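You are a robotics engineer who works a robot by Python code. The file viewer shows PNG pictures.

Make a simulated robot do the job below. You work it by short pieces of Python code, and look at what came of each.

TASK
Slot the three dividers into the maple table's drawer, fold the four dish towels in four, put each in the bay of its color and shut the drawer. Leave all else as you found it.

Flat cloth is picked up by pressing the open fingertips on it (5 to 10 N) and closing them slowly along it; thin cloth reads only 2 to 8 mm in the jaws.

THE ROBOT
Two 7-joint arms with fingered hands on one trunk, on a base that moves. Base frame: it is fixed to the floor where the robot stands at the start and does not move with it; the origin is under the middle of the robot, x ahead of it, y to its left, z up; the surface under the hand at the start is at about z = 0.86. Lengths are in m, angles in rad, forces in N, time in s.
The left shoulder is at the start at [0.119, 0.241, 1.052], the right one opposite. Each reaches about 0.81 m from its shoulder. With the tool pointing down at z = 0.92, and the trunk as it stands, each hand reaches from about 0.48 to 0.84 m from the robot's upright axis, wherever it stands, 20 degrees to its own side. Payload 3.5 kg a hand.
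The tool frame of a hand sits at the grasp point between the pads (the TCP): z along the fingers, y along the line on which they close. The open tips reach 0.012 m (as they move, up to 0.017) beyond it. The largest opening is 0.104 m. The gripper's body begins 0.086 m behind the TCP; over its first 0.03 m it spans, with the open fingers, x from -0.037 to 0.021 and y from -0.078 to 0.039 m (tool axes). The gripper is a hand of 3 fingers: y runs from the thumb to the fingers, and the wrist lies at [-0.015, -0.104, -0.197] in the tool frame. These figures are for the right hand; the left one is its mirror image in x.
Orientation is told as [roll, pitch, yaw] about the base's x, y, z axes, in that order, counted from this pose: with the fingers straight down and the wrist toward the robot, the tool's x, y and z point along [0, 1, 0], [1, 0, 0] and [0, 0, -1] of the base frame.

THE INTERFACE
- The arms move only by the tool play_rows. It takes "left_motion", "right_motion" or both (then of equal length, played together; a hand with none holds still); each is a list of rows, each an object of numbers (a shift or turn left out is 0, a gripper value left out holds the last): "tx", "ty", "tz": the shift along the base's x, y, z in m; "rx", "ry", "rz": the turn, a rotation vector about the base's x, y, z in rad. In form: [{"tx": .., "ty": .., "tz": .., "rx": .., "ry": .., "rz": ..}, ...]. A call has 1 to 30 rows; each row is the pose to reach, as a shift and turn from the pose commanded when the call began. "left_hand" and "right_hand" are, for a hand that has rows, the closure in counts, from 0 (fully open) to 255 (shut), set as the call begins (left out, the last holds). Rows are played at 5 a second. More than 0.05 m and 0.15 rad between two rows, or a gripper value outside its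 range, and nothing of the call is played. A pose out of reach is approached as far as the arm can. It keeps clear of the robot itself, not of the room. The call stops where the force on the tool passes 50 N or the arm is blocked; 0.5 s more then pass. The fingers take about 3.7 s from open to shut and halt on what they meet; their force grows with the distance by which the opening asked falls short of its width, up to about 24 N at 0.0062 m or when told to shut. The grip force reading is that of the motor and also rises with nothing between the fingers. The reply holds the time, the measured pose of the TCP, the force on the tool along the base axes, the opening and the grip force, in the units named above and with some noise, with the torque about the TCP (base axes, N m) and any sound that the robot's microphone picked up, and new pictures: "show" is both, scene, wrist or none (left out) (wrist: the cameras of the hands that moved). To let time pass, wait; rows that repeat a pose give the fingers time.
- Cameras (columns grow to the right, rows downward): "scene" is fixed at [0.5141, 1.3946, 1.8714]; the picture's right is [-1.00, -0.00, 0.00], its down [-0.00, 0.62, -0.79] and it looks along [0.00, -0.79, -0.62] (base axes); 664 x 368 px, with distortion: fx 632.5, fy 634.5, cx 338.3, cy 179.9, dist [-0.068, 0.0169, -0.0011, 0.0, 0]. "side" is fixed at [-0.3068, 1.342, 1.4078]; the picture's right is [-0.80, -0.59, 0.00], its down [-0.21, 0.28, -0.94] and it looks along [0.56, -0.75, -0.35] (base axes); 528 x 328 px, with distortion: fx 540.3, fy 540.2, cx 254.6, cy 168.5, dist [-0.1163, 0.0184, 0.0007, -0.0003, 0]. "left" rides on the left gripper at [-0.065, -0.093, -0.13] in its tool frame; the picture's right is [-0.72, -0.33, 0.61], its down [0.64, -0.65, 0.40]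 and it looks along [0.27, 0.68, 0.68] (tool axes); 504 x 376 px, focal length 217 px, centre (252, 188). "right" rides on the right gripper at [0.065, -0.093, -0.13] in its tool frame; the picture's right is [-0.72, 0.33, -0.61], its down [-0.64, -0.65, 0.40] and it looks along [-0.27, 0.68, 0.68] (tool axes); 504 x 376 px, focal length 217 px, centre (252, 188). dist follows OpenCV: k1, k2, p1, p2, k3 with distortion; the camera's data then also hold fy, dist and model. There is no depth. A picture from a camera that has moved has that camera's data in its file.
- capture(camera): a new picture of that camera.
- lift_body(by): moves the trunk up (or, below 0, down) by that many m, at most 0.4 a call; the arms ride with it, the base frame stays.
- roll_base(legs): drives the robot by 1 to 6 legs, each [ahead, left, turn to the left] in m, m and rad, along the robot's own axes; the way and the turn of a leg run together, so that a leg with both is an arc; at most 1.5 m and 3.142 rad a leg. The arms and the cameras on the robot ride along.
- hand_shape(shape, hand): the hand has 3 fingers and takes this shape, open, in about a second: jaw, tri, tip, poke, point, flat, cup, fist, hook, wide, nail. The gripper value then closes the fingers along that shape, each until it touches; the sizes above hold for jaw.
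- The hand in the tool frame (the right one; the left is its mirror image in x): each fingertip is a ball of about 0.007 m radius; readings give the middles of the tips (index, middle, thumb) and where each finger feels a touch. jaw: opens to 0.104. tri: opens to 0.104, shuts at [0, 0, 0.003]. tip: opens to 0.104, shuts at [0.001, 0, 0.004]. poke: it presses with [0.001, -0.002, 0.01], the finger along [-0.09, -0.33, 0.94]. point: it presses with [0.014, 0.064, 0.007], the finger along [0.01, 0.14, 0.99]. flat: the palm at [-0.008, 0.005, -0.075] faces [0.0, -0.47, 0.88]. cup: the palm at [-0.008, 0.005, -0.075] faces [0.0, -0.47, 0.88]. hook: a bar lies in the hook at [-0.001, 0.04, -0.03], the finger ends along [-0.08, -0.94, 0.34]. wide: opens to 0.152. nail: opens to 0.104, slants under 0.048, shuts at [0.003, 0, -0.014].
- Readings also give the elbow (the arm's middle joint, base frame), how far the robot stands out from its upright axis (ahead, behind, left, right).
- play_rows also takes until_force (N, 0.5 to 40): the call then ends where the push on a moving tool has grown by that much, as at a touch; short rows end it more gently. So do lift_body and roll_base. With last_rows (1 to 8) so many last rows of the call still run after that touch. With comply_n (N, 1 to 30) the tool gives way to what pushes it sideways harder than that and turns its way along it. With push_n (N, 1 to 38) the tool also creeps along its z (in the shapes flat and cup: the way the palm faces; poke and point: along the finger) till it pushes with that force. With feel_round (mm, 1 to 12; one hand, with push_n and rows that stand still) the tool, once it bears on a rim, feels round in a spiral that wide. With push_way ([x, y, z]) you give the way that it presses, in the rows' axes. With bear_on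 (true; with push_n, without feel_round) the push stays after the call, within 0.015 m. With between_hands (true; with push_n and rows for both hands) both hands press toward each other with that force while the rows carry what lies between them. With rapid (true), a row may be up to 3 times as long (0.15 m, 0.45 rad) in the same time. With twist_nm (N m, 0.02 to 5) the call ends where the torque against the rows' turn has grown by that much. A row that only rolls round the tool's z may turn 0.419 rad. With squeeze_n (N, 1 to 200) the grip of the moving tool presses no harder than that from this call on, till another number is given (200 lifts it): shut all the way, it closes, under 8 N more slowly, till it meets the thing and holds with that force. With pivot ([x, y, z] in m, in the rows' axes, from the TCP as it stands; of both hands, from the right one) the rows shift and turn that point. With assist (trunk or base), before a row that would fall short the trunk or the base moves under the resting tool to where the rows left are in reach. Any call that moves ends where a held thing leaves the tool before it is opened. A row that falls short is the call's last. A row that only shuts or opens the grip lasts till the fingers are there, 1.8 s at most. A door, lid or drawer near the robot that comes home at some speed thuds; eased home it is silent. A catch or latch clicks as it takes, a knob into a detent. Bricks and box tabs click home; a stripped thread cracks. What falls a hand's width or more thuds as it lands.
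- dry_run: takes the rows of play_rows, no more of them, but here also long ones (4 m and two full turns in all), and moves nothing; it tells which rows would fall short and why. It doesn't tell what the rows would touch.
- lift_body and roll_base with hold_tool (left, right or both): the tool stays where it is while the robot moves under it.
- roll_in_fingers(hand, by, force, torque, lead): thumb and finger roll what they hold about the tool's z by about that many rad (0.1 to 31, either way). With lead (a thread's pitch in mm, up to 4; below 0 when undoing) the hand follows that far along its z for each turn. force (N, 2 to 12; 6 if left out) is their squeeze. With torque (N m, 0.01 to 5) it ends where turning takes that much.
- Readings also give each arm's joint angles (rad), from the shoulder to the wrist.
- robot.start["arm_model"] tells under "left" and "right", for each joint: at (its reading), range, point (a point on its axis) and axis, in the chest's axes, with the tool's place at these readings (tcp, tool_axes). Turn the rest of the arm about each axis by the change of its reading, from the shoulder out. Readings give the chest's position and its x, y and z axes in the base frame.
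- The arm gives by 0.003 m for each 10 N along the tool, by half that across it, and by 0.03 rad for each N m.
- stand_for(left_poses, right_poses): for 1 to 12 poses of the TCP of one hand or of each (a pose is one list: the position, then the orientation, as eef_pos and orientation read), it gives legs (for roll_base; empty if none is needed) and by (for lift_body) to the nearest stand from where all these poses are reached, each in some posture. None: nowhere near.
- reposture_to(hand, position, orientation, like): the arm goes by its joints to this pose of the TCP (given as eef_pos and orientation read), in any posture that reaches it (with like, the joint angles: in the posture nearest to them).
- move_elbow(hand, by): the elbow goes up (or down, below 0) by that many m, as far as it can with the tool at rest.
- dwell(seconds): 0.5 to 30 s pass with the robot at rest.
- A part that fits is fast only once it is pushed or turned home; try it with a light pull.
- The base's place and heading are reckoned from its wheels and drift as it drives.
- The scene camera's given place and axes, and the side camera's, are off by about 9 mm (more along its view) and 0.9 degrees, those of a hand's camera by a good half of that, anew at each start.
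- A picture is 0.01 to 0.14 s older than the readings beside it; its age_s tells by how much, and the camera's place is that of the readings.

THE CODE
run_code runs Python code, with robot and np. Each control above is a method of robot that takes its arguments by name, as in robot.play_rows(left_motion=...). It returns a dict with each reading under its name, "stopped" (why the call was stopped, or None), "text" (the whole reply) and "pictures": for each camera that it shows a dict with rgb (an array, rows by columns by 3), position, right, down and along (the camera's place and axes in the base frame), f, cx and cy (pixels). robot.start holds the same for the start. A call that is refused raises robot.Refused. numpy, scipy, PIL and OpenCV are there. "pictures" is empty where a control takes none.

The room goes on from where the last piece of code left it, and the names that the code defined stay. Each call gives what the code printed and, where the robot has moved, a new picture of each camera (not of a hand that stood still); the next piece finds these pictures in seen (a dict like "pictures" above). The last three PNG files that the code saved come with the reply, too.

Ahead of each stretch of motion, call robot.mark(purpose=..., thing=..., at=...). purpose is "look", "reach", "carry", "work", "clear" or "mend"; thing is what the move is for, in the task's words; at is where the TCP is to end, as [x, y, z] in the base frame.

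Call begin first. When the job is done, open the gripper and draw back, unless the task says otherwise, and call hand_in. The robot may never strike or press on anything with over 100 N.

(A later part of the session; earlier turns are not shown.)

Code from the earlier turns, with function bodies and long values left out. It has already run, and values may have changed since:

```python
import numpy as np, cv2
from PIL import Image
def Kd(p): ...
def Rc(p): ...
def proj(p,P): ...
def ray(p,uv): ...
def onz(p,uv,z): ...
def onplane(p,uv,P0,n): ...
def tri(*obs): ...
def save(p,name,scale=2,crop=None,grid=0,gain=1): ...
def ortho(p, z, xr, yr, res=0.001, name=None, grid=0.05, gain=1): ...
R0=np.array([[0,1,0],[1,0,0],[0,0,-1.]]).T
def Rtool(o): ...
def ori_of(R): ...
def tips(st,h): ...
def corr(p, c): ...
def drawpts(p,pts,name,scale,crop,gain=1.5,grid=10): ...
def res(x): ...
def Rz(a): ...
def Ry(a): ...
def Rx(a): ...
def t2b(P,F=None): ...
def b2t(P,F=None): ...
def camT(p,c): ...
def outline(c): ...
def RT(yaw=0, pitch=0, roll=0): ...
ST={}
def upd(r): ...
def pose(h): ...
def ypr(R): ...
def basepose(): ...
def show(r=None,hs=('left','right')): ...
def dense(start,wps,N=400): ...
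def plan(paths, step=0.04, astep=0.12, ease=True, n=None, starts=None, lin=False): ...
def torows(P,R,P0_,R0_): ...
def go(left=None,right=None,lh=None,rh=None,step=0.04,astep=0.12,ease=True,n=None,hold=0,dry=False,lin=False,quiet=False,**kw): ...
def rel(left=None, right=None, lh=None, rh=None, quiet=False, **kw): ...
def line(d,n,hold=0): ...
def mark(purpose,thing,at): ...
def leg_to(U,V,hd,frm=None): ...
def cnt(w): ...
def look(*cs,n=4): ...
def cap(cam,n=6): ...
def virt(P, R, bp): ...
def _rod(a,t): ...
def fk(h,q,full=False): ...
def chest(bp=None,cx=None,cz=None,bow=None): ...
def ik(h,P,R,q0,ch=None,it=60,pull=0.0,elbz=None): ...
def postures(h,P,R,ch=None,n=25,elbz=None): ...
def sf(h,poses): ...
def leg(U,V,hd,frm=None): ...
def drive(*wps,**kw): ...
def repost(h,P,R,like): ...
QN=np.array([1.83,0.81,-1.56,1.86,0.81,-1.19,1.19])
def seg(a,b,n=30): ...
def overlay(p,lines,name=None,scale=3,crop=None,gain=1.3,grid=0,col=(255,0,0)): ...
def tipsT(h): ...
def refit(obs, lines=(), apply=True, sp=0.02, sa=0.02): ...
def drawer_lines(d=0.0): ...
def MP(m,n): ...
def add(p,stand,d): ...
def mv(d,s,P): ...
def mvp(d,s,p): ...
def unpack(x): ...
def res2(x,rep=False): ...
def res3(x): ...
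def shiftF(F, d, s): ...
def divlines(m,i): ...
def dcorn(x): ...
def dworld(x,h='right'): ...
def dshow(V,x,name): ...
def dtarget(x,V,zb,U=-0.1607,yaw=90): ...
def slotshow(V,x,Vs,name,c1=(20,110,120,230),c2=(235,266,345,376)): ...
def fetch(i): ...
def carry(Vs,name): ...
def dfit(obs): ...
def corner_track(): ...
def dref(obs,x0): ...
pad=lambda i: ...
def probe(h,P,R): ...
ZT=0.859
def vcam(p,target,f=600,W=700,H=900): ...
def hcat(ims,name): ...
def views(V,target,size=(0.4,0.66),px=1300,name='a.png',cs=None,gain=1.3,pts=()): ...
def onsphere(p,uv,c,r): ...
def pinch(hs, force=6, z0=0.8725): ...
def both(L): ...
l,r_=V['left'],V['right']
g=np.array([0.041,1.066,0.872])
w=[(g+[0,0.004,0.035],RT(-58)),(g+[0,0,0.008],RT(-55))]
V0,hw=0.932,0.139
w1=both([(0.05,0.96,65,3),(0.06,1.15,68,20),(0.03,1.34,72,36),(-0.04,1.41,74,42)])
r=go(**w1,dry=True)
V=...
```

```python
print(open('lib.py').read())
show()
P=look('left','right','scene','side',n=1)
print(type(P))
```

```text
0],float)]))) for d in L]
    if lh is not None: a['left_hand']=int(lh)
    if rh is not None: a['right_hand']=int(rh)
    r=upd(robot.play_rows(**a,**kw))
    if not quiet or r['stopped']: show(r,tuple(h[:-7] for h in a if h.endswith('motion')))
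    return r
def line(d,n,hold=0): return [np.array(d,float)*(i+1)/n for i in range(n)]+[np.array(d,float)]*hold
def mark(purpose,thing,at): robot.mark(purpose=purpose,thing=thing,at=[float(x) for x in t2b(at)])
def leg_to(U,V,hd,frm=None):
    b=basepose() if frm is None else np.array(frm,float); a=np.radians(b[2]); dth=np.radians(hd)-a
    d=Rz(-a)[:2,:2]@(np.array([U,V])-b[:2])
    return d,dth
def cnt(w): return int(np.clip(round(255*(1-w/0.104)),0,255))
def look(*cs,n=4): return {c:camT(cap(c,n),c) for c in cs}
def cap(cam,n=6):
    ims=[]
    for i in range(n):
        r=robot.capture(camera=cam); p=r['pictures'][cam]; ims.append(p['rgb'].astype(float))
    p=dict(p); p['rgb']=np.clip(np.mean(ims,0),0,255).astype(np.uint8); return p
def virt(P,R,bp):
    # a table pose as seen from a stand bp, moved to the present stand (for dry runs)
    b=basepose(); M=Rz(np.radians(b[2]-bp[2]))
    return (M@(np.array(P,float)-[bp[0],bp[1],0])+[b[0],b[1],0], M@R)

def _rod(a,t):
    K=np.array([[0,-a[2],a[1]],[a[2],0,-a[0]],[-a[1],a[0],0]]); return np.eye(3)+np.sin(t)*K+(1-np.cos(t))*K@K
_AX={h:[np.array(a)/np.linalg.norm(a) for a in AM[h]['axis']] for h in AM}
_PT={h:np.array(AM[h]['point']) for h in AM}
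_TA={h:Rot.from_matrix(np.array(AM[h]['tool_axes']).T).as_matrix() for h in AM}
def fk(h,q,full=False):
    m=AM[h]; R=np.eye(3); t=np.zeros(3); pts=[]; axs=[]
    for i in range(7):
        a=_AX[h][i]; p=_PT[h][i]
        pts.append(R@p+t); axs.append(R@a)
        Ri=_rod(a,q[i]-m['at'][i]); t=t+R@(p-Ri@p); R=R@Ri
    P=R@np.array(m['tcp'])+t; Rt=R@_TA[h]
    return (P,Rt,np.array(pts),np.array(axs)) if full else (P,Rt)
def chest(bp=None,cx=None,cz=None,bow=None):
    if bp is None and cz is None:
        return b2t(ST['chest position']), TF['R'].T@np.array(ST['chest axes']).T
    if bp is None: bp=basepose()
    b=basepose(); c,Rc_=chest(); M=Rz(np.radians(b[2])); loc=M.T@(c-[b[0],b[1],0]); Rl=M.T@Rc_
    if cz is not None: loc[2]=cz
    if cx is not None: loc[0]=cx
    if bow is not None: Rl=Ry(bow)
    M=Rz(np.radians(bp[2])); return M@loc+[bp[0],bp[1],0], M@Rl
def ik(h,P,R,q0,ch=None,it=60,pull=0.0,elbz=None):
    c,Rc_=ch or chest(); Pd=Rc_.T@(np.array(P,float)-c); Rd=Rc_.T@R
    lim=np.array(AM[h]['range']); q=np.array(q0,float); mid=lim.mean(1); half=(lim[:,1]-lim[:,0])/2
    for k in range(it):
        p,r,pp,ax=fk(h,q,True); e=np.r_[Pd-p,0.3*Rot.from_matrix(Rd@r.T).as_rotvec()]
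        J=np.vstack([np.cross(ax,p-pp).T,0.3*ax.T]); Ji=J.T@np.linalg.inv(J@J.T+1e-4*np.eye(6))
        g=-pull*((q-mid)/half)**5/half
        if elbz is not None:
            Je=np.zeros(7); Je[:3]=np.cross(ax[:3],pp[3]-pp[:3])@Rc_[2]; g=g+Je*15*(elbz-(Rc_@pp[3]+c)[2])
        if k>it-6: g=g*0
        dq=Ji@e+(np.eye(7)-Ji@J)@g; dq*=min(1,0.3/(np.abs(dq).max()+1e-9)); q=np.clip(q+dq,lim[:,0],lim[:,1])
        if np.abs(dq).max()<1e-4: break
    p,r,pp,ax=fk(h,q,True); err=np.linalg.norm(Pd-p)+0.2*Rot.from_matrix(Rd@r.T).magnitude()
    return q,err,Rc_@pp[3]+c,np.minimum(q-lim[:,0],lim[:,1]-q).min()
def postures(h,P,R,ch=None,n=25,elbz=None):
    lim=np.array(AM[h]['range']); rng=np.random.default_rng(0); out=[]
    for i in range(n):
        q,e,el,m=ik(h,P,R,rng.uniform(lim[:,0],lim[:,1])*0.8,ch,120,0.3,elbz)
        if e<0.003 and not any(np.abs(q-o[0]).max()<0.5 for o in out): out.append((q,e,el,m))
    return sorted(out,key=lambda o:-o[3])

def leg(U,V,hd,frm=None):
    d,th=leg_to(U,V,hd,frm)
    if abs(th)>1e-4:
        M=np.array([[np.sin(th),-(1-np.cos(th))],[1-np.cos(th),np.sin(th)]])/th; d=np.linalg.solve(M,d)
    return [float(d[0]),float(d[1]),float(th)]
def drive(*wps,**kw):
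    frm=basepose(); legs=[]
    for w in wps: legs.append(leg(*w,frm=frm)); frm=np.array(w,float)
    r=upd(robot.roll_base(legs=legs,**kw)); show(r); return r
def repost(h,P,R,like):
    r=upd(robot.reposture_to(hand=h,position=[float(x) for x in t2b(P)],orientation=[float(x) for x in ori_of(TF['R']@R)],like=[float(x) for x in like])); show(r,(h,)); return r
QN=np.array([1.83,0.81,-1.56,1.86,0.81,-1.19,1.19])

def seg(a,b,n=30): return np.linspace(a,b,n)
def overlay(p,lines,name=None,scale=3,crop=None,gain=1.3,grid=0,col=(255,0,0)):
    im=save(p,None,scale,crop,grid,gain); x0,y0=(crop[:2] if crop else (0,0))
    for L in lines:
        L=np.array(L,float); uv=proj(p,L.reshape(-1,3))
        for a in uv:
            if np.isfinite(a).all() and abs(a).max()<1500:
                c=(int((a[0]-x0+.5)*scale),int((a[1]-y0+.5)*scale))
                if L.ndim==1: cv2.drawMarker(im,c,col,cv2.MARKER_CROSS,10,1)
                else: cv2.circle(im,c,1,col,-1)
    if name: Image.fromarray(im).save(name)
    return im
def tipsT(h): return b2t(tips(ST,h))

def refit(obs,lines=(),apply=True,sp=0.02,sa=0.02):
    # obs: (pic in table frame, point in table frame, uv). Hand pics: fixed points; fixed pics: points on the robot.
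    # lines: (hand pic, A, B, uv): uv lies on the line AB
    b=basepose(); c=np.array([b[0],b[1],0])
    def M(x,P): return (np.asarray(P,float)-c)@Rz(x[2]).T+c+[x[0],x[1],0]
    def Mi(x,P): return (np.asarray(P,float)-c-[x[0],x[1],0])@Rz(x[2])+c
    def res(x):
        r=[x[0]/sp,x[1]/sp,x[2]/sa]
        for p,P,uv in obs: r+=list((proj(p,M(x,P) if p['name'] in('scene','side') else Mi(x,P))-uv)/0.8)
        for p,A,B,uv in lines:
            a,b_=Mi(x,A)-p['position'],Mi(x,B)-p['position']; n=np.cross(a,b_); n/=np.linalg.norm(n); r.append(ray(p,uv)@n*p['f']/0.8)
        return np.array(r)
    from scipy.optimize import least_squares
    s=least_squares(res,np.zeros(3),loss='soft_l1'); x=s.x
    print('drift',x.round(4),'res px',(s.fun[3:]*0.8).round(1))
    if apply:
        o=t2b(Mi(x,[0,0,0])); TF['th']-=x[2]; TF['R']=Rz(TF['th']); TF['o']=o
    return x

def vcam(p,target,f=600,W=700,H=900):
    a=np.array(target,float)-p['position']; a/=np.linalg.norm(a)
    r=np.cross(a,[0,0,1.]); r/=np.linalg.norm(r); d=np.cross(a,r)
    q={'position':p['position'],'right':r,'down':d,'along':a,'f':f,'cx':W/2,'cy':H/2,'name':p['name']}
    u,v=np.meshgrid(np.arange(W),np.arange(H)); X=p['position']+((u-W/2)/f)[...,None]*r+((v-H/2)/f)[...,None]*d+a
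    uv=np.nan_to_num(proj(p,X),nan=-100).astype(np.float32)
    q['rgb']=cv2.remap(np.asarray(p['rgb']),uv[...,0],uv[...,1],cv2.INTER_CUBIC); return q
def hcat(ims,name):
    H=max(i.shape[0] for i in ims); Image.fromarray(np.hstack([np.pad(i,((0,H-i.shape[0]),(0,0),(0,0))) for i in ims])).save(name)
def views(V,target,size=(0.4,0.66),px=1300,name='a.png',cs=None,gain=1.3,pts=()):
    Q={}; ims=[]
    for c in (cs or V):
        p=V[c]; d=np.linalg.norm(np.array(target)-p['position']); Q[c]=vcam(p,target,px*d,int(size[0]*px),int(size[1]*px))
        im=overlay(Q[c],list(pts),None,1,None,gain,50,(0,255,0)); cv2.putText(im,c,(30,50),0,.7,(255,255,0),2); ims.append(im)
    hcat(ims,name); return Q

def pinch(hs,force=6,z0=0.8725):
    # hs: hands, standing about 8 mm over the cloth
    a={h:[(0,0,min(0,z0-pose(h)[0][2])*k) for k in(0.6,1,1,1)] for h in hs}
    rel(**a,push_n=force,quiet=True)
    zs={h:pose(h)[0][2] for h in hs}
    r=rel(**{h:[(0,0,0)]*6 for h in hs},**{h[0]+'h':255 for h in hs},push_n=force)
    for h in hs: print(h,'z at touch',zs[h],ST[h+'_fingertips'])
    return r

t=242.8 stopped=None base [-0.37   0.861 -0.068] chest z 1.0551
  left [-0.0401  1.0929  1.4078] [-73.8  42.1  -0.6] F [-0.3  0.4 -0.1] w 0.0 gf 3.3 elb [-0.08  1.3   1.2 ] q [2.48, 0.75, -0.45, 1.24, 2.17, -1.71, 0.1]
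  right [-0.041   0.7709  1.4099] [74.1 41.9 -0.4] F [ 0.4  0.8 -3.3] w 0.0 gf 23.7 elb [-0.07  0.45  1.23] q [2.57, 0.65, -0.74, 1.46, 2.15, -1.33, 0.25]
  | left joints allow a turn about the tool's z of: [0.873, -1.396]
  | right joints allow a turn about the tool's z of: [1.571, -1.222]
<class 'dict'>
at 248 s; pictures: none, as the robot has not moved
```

```python
s=open('lib.py').read()
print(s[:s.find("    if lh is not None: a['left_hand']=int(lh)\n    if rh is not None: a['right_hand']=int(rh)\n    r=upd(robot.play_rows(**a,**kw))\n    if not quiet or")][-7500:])
Q=views(P,(-0.04,0.77,1.12),size=(0.5,0.75),px=1000,cs=['left','right'],name='a.png')
hcat([save(P['scene'],None,2),save(P['side'],None,2)],'b.png')
hcat([save(P['left'],None,2),save(P['right'],None,2)],'c.png')
```

```text
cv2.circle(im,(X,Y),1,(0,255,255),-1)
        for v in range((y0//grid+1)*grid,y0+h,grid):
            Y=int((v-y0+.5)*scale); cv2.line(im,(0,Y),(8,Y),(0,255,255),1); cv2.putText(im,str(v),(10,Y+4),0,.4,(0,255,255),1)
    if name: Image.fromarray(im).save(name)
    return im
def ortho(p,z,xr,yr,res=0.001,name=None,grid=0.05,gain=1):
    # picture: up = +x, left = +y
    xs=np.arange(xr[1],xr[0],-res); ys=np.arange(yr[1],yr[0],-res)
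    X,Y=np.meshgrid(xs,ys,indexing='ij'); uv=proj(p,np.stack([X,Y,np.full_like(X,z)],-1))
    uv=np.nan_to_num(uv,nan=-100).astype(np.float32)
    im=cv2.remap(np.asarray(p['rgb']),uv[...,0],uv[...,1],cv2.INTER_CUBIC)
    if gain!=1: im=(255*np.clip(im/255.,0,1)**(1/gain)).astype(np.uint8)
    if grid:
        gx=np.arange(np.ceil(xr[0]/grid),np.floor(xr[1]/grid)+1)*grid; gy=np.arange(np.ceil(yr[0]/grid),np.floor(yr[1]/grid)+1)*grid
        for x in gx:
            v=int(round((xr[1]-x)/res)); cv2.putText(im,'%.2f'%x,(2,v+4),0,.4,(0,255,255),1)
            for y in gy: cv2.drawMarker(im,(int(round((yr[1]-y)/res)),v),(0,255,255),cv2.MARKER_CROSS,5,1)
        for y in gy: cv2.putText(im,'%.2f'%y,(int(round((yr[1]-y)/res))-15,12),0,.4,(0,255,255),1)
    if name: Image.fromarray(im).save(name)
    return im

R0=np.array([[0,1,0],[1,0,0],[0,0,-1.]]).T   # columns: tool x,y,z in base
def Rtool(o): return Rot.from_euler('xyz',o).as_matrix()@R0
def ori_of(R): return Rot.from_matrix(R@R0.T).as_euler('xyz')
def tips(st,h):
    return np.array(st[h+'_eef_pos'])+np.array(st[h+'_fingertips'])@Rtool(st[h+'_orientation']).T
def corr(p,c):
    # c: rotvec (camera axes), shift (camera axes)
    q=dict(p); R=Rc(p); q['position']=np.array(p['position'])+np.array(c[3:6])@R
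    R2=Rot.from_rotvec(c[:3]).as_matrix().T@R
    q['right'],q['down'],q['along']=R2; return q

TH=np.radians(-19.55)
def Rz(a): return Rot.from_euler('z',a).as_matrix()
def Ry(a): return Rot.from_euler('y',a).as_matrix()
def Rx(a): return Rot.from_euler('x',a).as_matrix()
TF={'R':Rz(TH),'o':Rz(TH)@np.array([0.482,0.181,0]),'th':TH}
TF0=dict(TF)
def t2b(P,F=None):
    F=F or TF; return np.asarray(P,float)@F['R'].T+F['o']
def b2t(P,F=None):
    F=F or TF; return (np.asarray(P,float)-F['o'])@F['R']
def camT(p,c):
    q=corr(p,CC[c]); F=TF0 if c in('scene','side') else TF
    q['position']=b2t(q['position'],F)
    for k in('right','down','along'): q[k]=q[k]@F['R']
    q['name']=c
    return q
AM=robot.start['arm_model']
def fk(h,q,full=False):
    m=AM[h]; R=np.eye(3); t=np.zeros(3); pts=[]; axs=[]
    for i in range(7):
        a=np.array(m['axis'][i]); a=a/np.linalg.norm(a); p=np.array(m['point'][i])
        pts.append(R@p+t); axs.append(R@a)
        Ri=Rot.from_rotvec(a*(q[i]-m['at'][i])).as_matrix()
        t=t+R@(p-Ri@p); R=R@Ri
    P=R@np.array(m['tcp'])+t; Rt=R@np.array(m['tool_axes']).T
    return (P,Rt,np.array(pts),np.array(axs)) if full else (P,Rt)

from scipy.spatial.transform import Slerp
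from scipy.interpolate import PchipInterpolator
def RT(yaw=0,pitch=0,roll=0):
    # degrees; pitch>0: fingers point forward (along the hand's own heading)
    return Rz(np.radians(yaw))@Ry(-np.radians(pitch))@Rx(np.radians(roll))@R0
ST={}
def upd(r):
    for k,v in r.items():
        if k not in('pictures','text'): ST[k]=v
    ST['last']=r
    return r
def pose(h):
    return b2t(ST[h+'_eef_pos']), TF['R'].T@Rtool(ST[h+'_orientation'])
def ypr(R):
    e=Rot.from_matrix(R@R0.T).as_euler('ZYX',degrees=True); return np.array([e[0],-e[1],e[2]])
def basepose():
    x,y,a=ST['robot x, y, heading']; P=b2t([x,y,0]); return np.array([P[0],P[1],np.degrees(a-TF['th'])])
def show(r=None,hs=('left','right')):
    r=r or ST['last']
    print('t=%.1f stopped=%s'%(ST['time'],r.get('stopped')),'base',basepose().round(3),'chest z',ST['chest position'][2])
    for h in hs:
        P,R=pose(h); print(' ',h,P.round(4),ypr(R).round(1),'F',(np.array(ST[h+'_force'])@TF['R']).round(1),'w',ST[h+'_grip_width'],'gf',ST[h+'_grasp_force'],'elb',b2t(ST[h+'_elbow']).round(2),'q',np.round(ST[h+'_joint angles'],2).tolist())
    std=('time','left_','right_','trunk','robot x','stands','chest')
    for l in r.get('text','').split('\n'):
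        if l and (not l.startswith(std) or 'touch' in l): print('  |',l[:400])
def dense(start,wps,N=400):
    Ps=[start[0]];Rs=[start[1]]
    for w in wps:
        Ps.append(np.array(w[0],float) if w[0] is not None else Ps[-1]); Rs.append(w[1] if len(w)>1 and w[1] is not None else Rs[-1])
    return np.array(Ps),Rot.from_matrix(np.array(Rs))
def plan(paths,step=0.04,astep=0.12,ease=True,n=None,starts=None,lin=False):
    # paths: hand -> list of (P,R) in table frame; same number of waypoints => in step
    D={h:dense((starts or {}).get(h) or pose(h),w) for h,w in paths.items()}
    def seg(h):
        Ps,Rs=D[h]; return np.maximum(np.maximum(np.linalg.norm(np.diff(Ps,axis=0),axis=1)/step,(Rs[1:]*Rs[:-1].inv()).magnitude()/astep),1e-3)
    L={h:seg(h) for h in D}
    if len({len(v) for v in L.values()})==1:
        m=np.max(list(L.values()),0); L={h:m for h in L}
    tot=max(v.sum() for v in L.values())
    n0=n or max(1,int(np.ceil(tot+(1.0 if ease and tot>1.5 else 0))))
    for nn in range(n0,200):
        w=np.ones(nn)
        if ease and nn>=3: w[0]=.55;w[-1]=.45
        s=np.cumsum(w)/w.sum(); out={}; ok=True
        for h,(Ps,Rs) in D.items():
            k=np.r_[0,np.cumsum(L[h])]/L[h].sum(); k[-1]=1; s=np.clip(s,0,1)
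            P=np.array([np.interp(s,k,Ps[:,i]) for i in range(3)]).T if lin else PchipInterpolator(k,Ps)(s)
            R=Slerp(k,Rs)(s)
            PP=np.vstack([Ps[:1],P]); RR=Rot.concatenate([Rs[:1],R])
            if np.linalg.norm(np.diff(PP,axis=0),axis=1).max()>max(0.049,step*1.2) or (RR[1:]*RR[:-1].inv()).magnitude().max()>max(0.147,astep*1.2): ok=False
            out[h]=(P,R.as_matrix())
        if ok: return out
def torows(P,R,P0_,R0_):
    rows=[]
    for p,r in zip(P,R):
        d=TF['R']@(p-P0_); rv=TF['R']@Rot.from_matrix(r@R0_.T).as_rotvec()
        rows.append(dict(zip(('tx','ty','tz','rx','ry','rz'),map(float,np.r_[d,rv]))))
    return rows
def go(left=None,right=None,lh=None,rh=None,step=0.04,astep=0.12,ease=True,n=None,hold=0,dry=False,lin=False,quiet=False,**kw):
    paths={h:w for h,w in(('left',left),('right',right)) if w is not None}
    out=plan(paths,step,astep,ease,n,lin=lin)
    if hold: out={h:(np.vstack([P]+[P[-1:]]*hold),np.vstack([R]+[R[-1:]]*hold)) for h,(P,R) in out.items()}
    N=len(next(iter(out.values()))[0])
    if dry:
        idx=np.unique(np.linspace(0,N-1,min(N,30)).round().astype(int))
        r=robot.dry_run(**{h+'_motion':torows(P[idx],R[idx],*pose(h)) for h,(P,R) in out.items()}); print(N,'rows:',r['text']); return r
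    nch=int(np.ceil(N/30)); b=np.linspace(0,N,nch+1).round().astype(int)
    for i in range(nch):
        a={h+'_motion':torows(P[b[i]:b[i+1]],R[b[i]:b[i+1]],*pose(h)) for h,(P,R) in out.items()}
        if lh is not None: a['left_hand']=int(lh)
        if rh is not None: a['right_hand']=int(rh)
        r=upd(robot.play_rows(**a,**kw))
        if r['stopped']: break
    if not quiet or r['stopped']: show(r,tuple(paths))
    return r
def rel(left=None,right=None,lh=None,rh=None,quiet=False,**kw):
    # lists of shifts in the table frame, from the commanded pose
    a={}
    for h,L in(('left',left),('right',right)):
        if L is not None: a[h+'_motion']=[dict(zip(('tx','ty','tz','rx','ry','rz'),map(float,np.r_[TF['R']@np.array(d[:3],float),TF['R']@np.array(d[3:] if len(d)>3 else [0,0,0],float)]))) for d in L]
at 248 s; pictures: a.png
```

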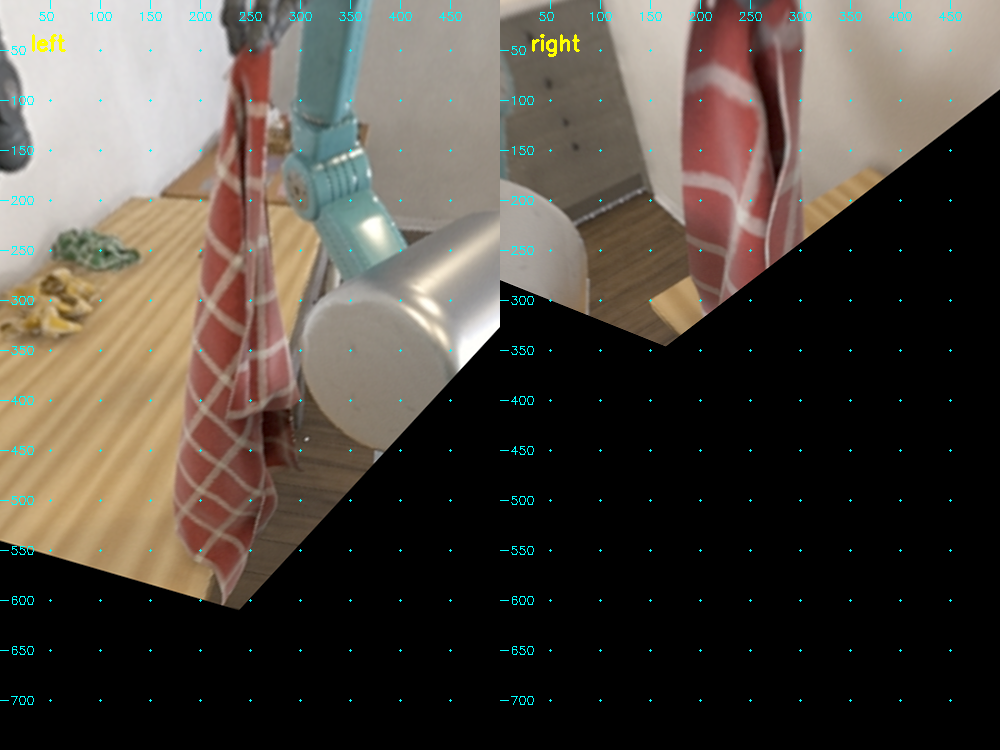

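View b.png

```text
The path b.png is not an absolute path, it should start with `/`. Maybe you meant /b.png?
```

```python
import os; print(os.getcwd())
hcat([save(P['scene'],None,2),save(P['side'],None,2)],'b.png')
save(P['left'],'c.png',3,None,50,1.3)
Q=views(P,(-0.04,0.77,1.08),size=(0.25,0.4),px=2400,cs=['left'],name='a.png')
```

```text
/workdir/runs/start0
at 248 s; pictures: c.png, a.png
```

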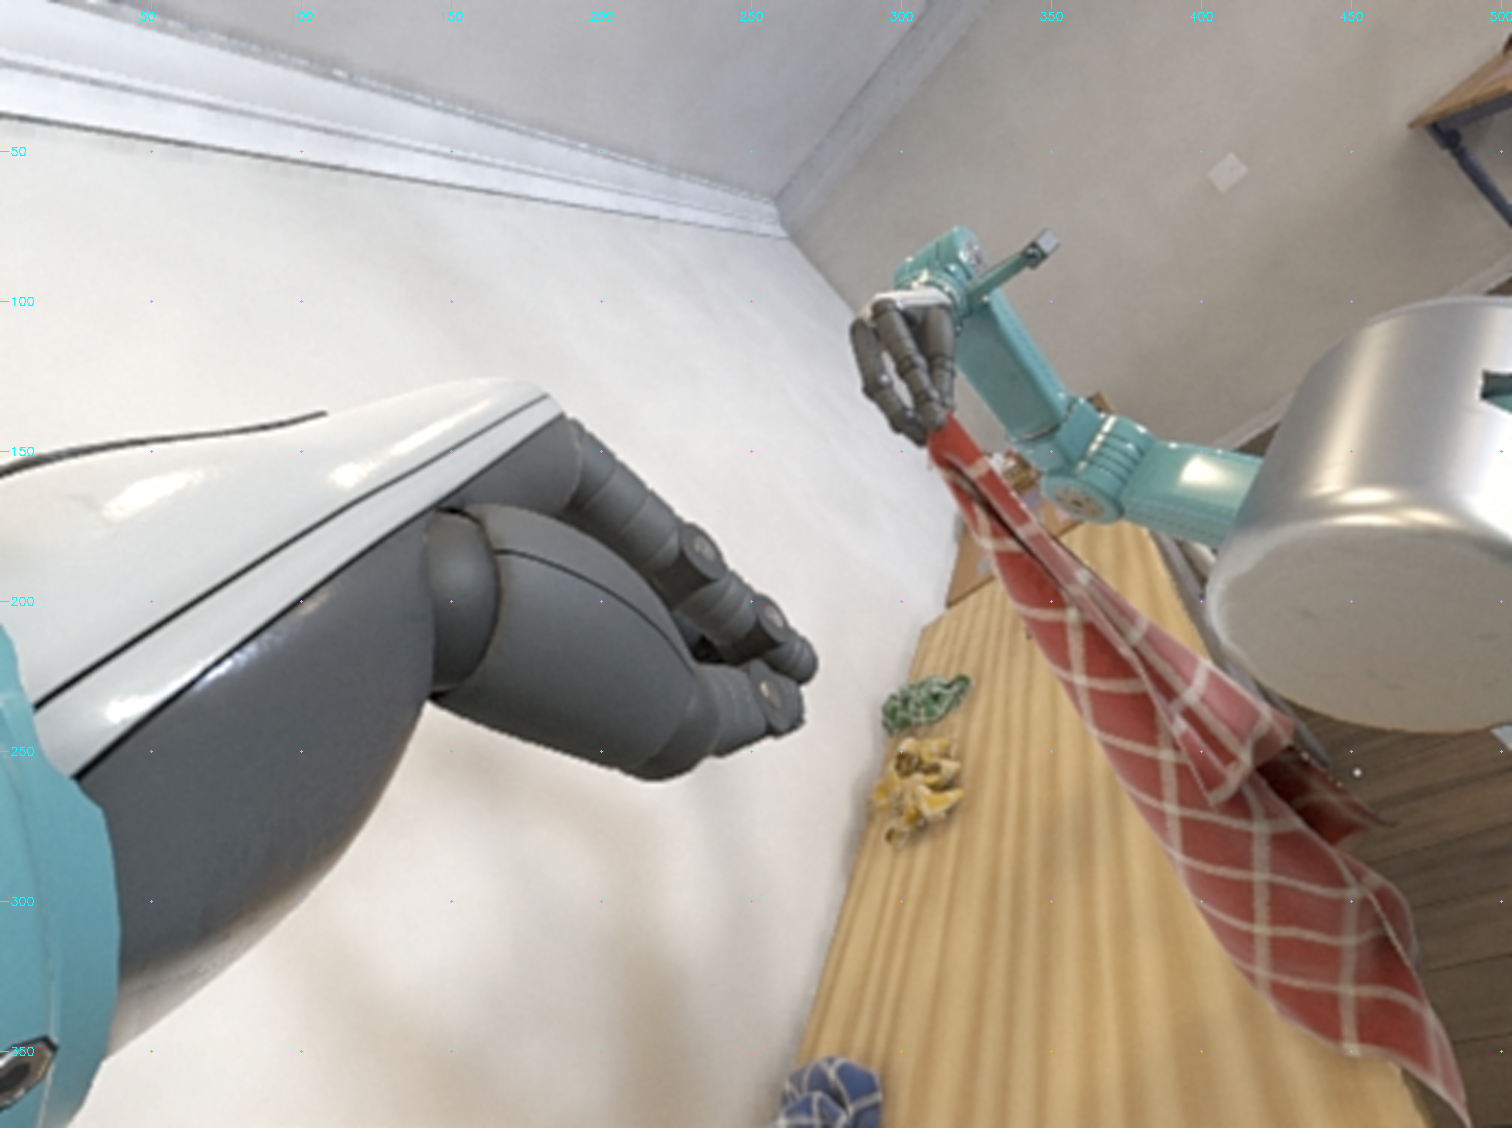

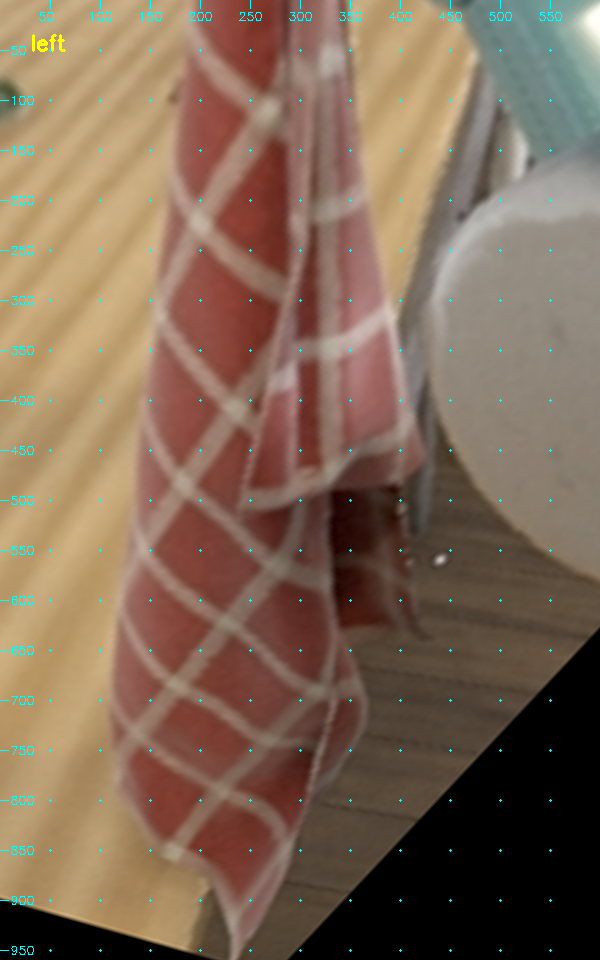

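View /workdir/runs/start0/b.png

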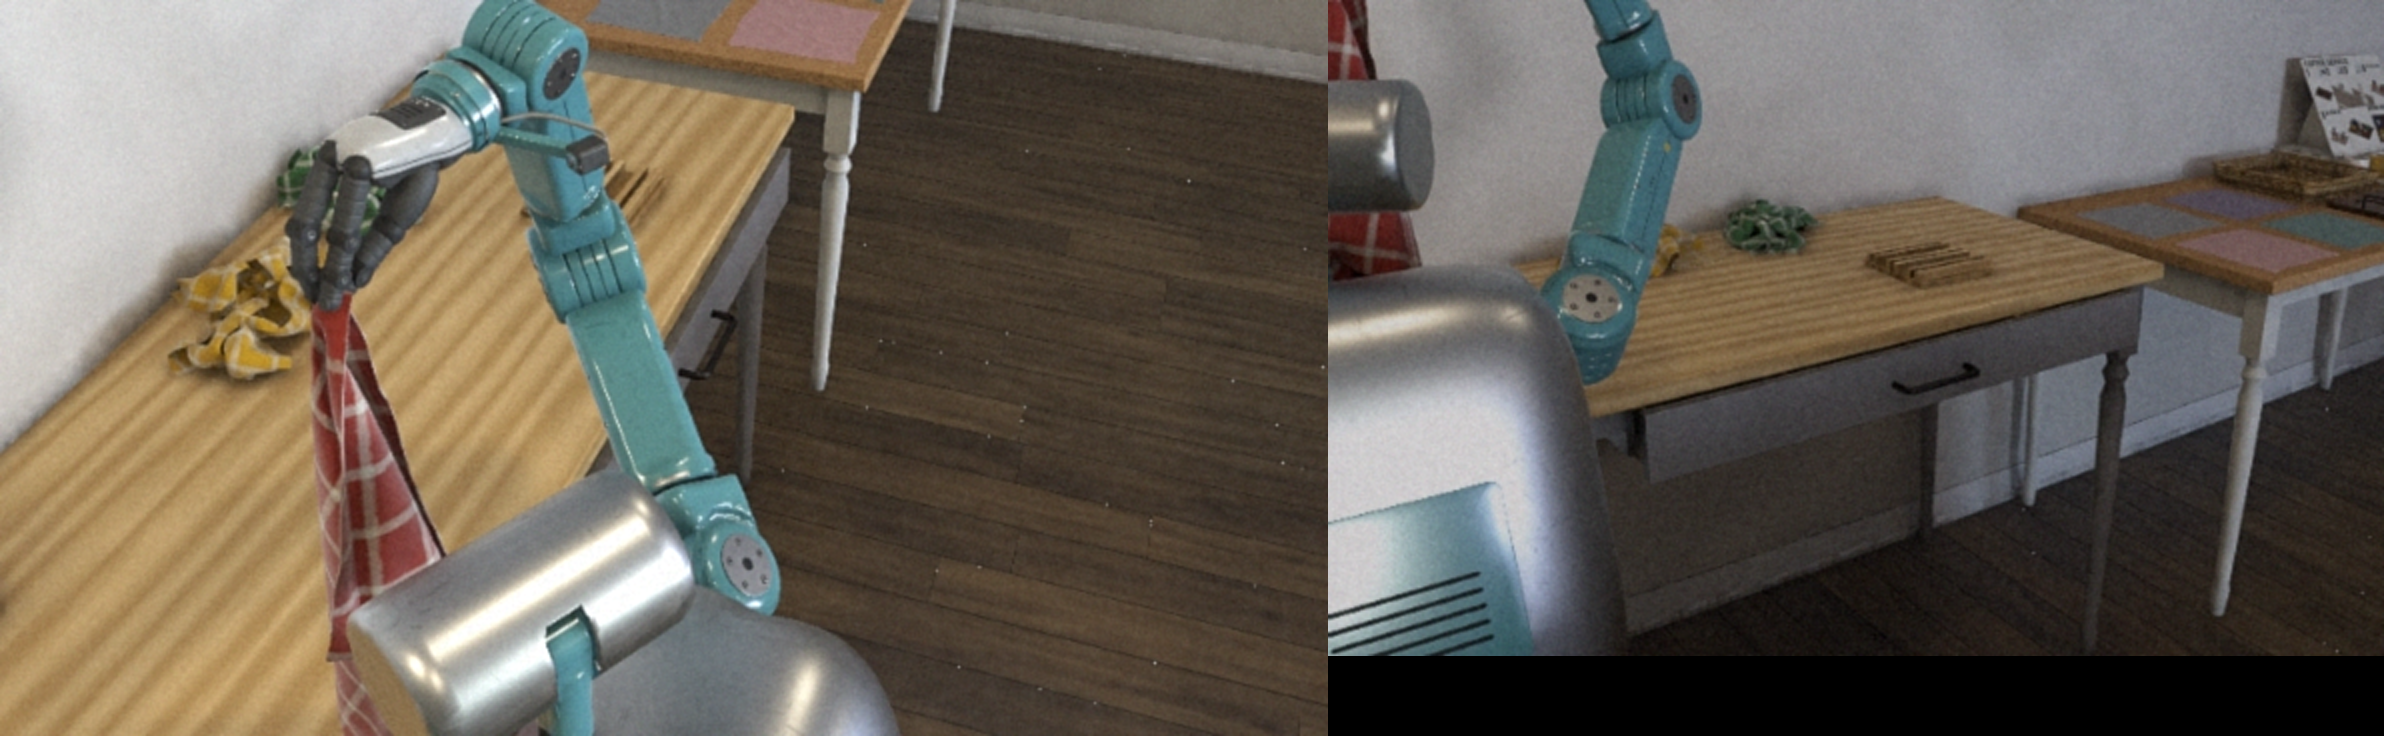

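```python
P=look('left','right','scene',n=4)
save(P['scene'],'b.png',5,(130,130,260,368),20,1.3)
Q=views(P,(-0.04,0.77,1.08),size=(0.25,0.4),px=2400,cs=['left'],name='a.png')
print(P['scene']['position'],P['left']['position'],P['right']['position'])
print(tri((Q['left'],(240,510)),(P['scene'],(164,330))))
```

```text
[-0.4607  1.3134  1.8747] [-0.1431  1.2279  1.4397] [-0.1423  0.6456  1.445 ]
(array([-0.0433,  0.8777,  1.1498]), [3.5, 0.8])
at 256 s; pictures: b.png, a.png
```

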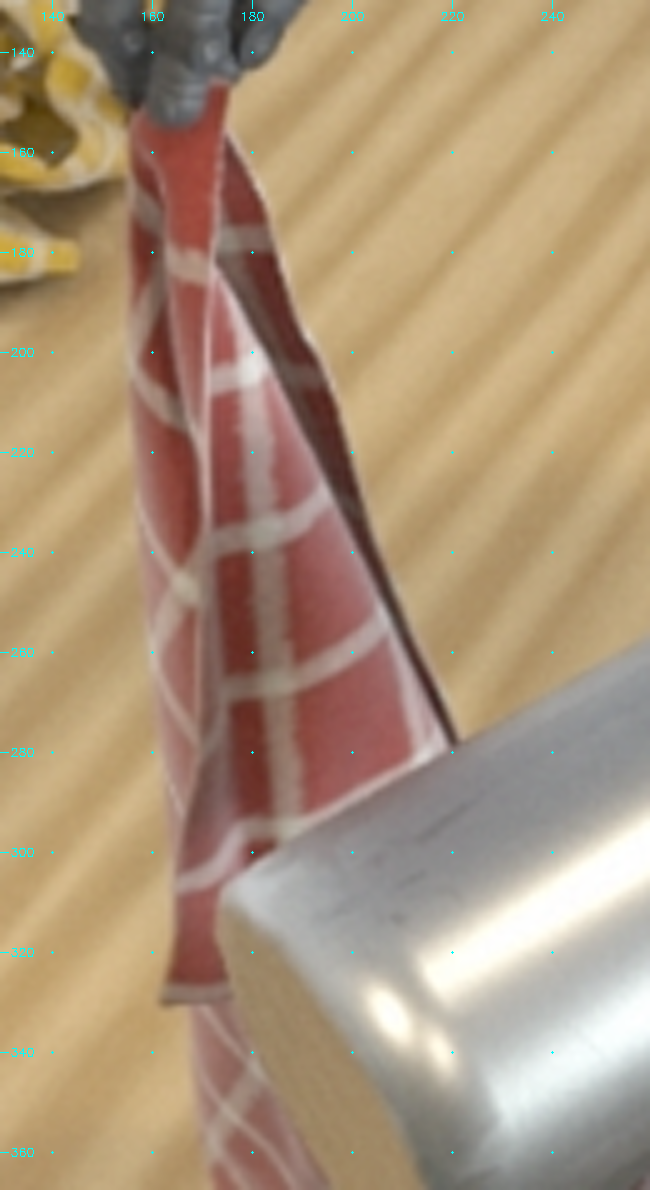

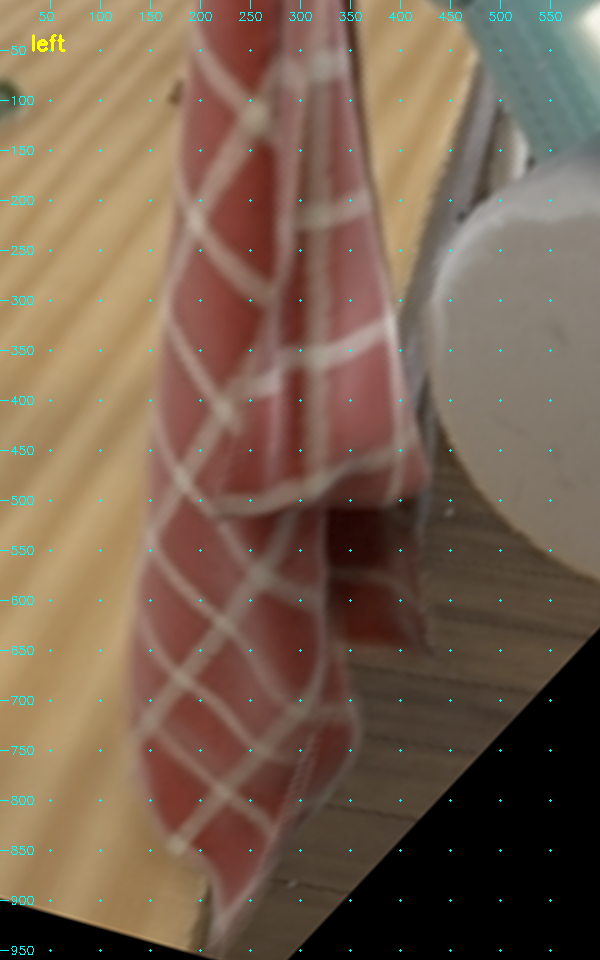

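```python
for n,a,b in[('A',(218,513),(162,330)),('edge2',(243,390),(165,307)),('x1',(318,358),(187,296)),('x2',(318,215),(185,266)),('x3',(315,70),(183,237)),('body',(255,115),(167,247)),('f',(393,325),(216,279))]:
    X,e=tri((Q['left'],a),(P['scene'],b)); print(n,X.round(3),e,np.linalg.norm(X-pose('right')[0]).round(3))
import time
ims=[]
for i in range(5):
    p=look('left',n=1)['left']; q=vcam(p,(-0.04,0.77,1.08),2400*np.linalg.norm(p['position']-[-0.04,0.77,1.08]),600,960); ims.append(overlay(q,[],None,1,(150,250,470,680),1.3,50))
hcat(ims,'a.png'); Image.open('a.png').save('a.png')
```

```text
A [-0.035  0.874  1.143] [0.1, 0.0] 0.286
edge2 [-0.043  0.864  1.186] [1.9, 0.4] 0.242
x1 [-0.061  0.834  1.183] [0.3, 0.1] 0.236
x2 [-0.057  0.819  1.228] [0.8, 0.2] 0.189
x3 [-0.053  0.805  1.27 ] [0.6, 0.1] 0.144
body [-0.037  0.822  1.262] [1.5, 0.3] 0.157
f [-0.077  0.78   1.167] [3.2, 0.8] 0.246
at 260 s; pictures: a.png
```

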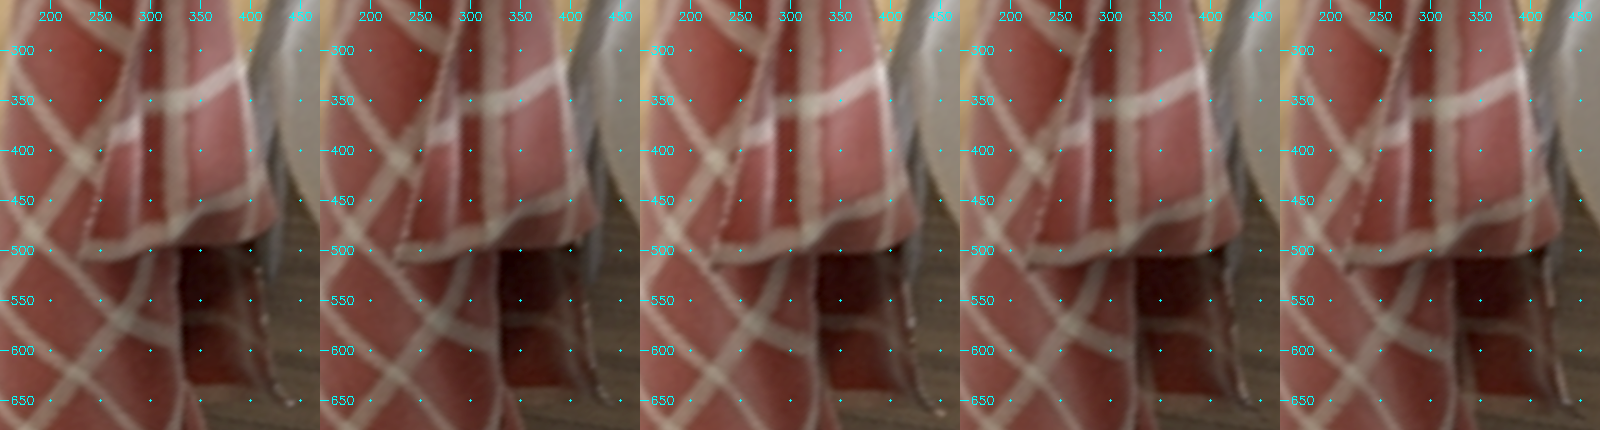

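```python
def RA(h,az,el,tw=0):
    # side grasp: fingers point toward the other hand's side, az>0: also away from the robot; el>0: downward; closing line level (tw turns about the fingers)
    s=1 if h=='left' else -1
    return Rz(np.radians(s*az))@Rx(-s*np.radians(90-el))@R0@Rz(np.radians(s*tw))
print(RA('left',0,0).round(2)); print(RA('left',20,30).round(2))
q0=np.array(ST['left_joint angles'])
for U0 in(-0.035,0.05,0.13,0.2):
  for az in(-30,-10,10,30):
    s=''
    for el in(0,20,40):
        q,e,elb,m=ik('left',(U0,0.86,1.15),RA('left',az,el),QN,it=150,pull=0.3)
        s+=' | el%d e%.3f m%.2f'%(el,e,m)+(' '+str(q.round(1).tolist()) if el==20 else '')
    print(U0,az,s)
overlay(P['scene'],list(tipsT('right')),'b.png',8,(140,110,220,180))
```

```text
[[ 0.  1.  0.]
 [ 0.  0. -1.]
 [-1.  0. -0.]]
[[-0.17  0.94  0.3 ]
 [ 0.47  0.34 -0.81]
 [-0.87  0.   -0.5 ]]
-0.035 -30  | el0 e0.000 m0.02 | el20 e0.000 m0.13 [1.8, 0.8, -0.8, 2.4, 1.8, -0.9, 1.7] | el40 e0.000 m0.26
-0.035 -10  | el0 e0.156 m0.00 | el20 e0.049 m0.00 [1.9, 0.8, -0.7, 2.5, 1.4, -1.1, 2.3] | el40 e0.000 m0.11
-0.035 10  | el0 e0.264 m0.00 | el20 e0.102 m0.00 [2.2, 0.6, -0.8, 2.5, 1.2, -1.5, 2.8] | el40 e0.000 m0.07
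-0.035 30  | el0 e0.117 m0.00 | el20 e0.050 m0.00 [2.4, 0.3, -0.9, 2.5, 1.3, -2.0, 3.0] | el40 e0.000 m0.07
0.05 -30  | el0 e0.000 m0.33 | el20 e0.000 m0.42 [1.6, 0.7, -0.7, 2.1, 1.8, -1.0, 1.4] | el40 e0.000 m0.52
0.05 -10  | el0 e0.000 m0.05 | el20 e0.000 m0.17 [1.8, 0.8, -0.8, 2.3, 1.4, -1.0, 2.0] | el40 e0.000 m0.33
0.05 10  | el0 e0.095 m0.00 | el20 e0.000 m0.00 [1.9, 0.6, -0.8, 2.5, 1.0, -1.4, 2.5] | el40 e0.000 m0.22
0.05 30  | el0 e0.082 m0.00 | el20 e0.008 m0.00 [2.3, 0.5, -1.1, 2.5, 1.0, -1.8, 3.0] | el40 e0.000 m0.23
0.13 -30  | el0 e0.000 m0.67 | el20 e0.000 m0.75 [1.6, 0.5, -0.7, 1.8, 1.8, -1.1, 1.1] | el40 e0.000 m0.77
0.13 -10  | el0 e0.000 m0.35 | el20 e0.000 m0.45 [1.8, 0.7, -0.9, 2.1, 1.4, -0.9, 1.7] | el40 e0.000 m0.59
0.13 10  | el0 e0.000 m0.12 | el20 e0.000 m0.24 [1.8, 0.6, -0.8, 2.3, 1.0, -1.3, 2.2] | el40 e0.000 m0.44
0.13 30  | el0 e0.000 m0.03 | el20 e0.000 m0.17 [2.0, 0.5, -1.1, 2.3, 0.8, -1.7, 2.6] | el40 e0.000 m0.41
0.2 -30  | el0 e0.000 m0.72 | el20 e0.000 m0.80 [1.7, 0.4, -0.7, 1.4, 1.8, -1.2, 0.9] | el40 e0.000 m0.71
0.2 -10  | el0 e0.000 m0.64 | el20 e0.000 m0.74 [1.7, 0.6, -0.9, 1.8, 1.5, -0.9, 1.4] | el40 e0.000 m0.84
0.2 10  | el0 e0.000 m0.38 | el20 e0.000 m0.49 [1.7, 0.6, -0.8, 2.0, 1.0, -1.2, 2.0] | el40 e0.000 m0.67
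0.2 30  | el0 e0.000 m0.25 | el20 e0.000 m0.38 [1.8, 0.4, -1.0, 2.1, 0.7, -1.6, 2.4] | el40 e0.000 m0.49
at 260 s; pictures: b.png
```

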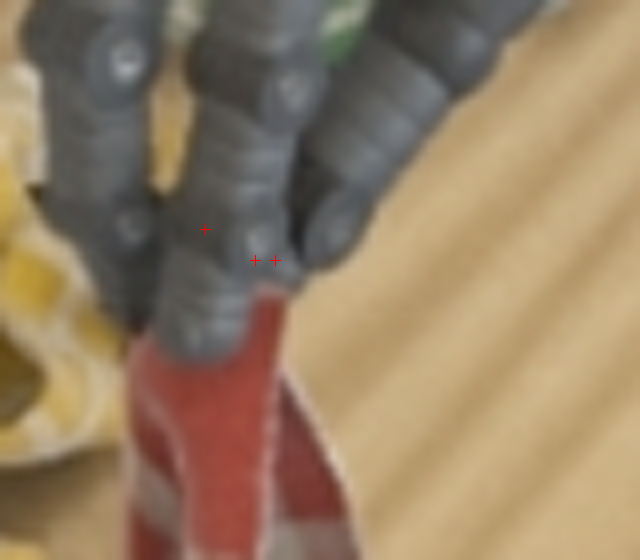

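```python
off=np.array([-7.8,9.4])
for n,a,b in[('A',(218,513),(162,330)),('edge2',(243,390),(165,307)),('x1',(318,358),(187,296)),('x2',(318,215),(185,266)),('x3',(315,70),(183,237)),('body',(255,115),(167,247)),('f',(393,325),(216,279))]:
    X,e=tri((Q['left'],a),(P['scene'],np.array(b)-off)); print(n,X.round(3),e,np.linalg.norm(X-pose('right')[0]).round(3))
tb=[seg((0,-0.557,ZT),(0,1.135,ZT),60),seg((0.6548,-0.557,ZT),(0.6548,1.135,ZT),60),seg((0,-0.557,ZT),(0.6548,-0.557,ZT)),seg((0,1.135,ZT),(0.6548,1.135,ZT))]
overlay(P['left'],tb+list(tipsT('right')),'a.png',4,(240,100,504,376),1.3,20)
overlay(P['right'],tb+list(tipsT('left')),'b.png',3,None,1.3,50)
```

```text
A [-0.024  0.84   1.116] [5.3, 1.3] 0.302
edge2 [-0.033  0.832  1.165] [2.2, 0.5] 0.252
x1 [-0.053  0.801  1.163] [4.8, 1.2] 0.249
x2 [-0.049  0.787  1.212] [3.6, 0.9] 0.198
x3 [-0.046  0.775  1.259] [0.6, 0.1] 0.151
body [-0.029  0.792  1.249] [2.3, 0.5] 0.163
f [-0.07   0.745  1.147] [7.8, 2.0] 0.266
at 260 s; pictures: a.png, b.png
```

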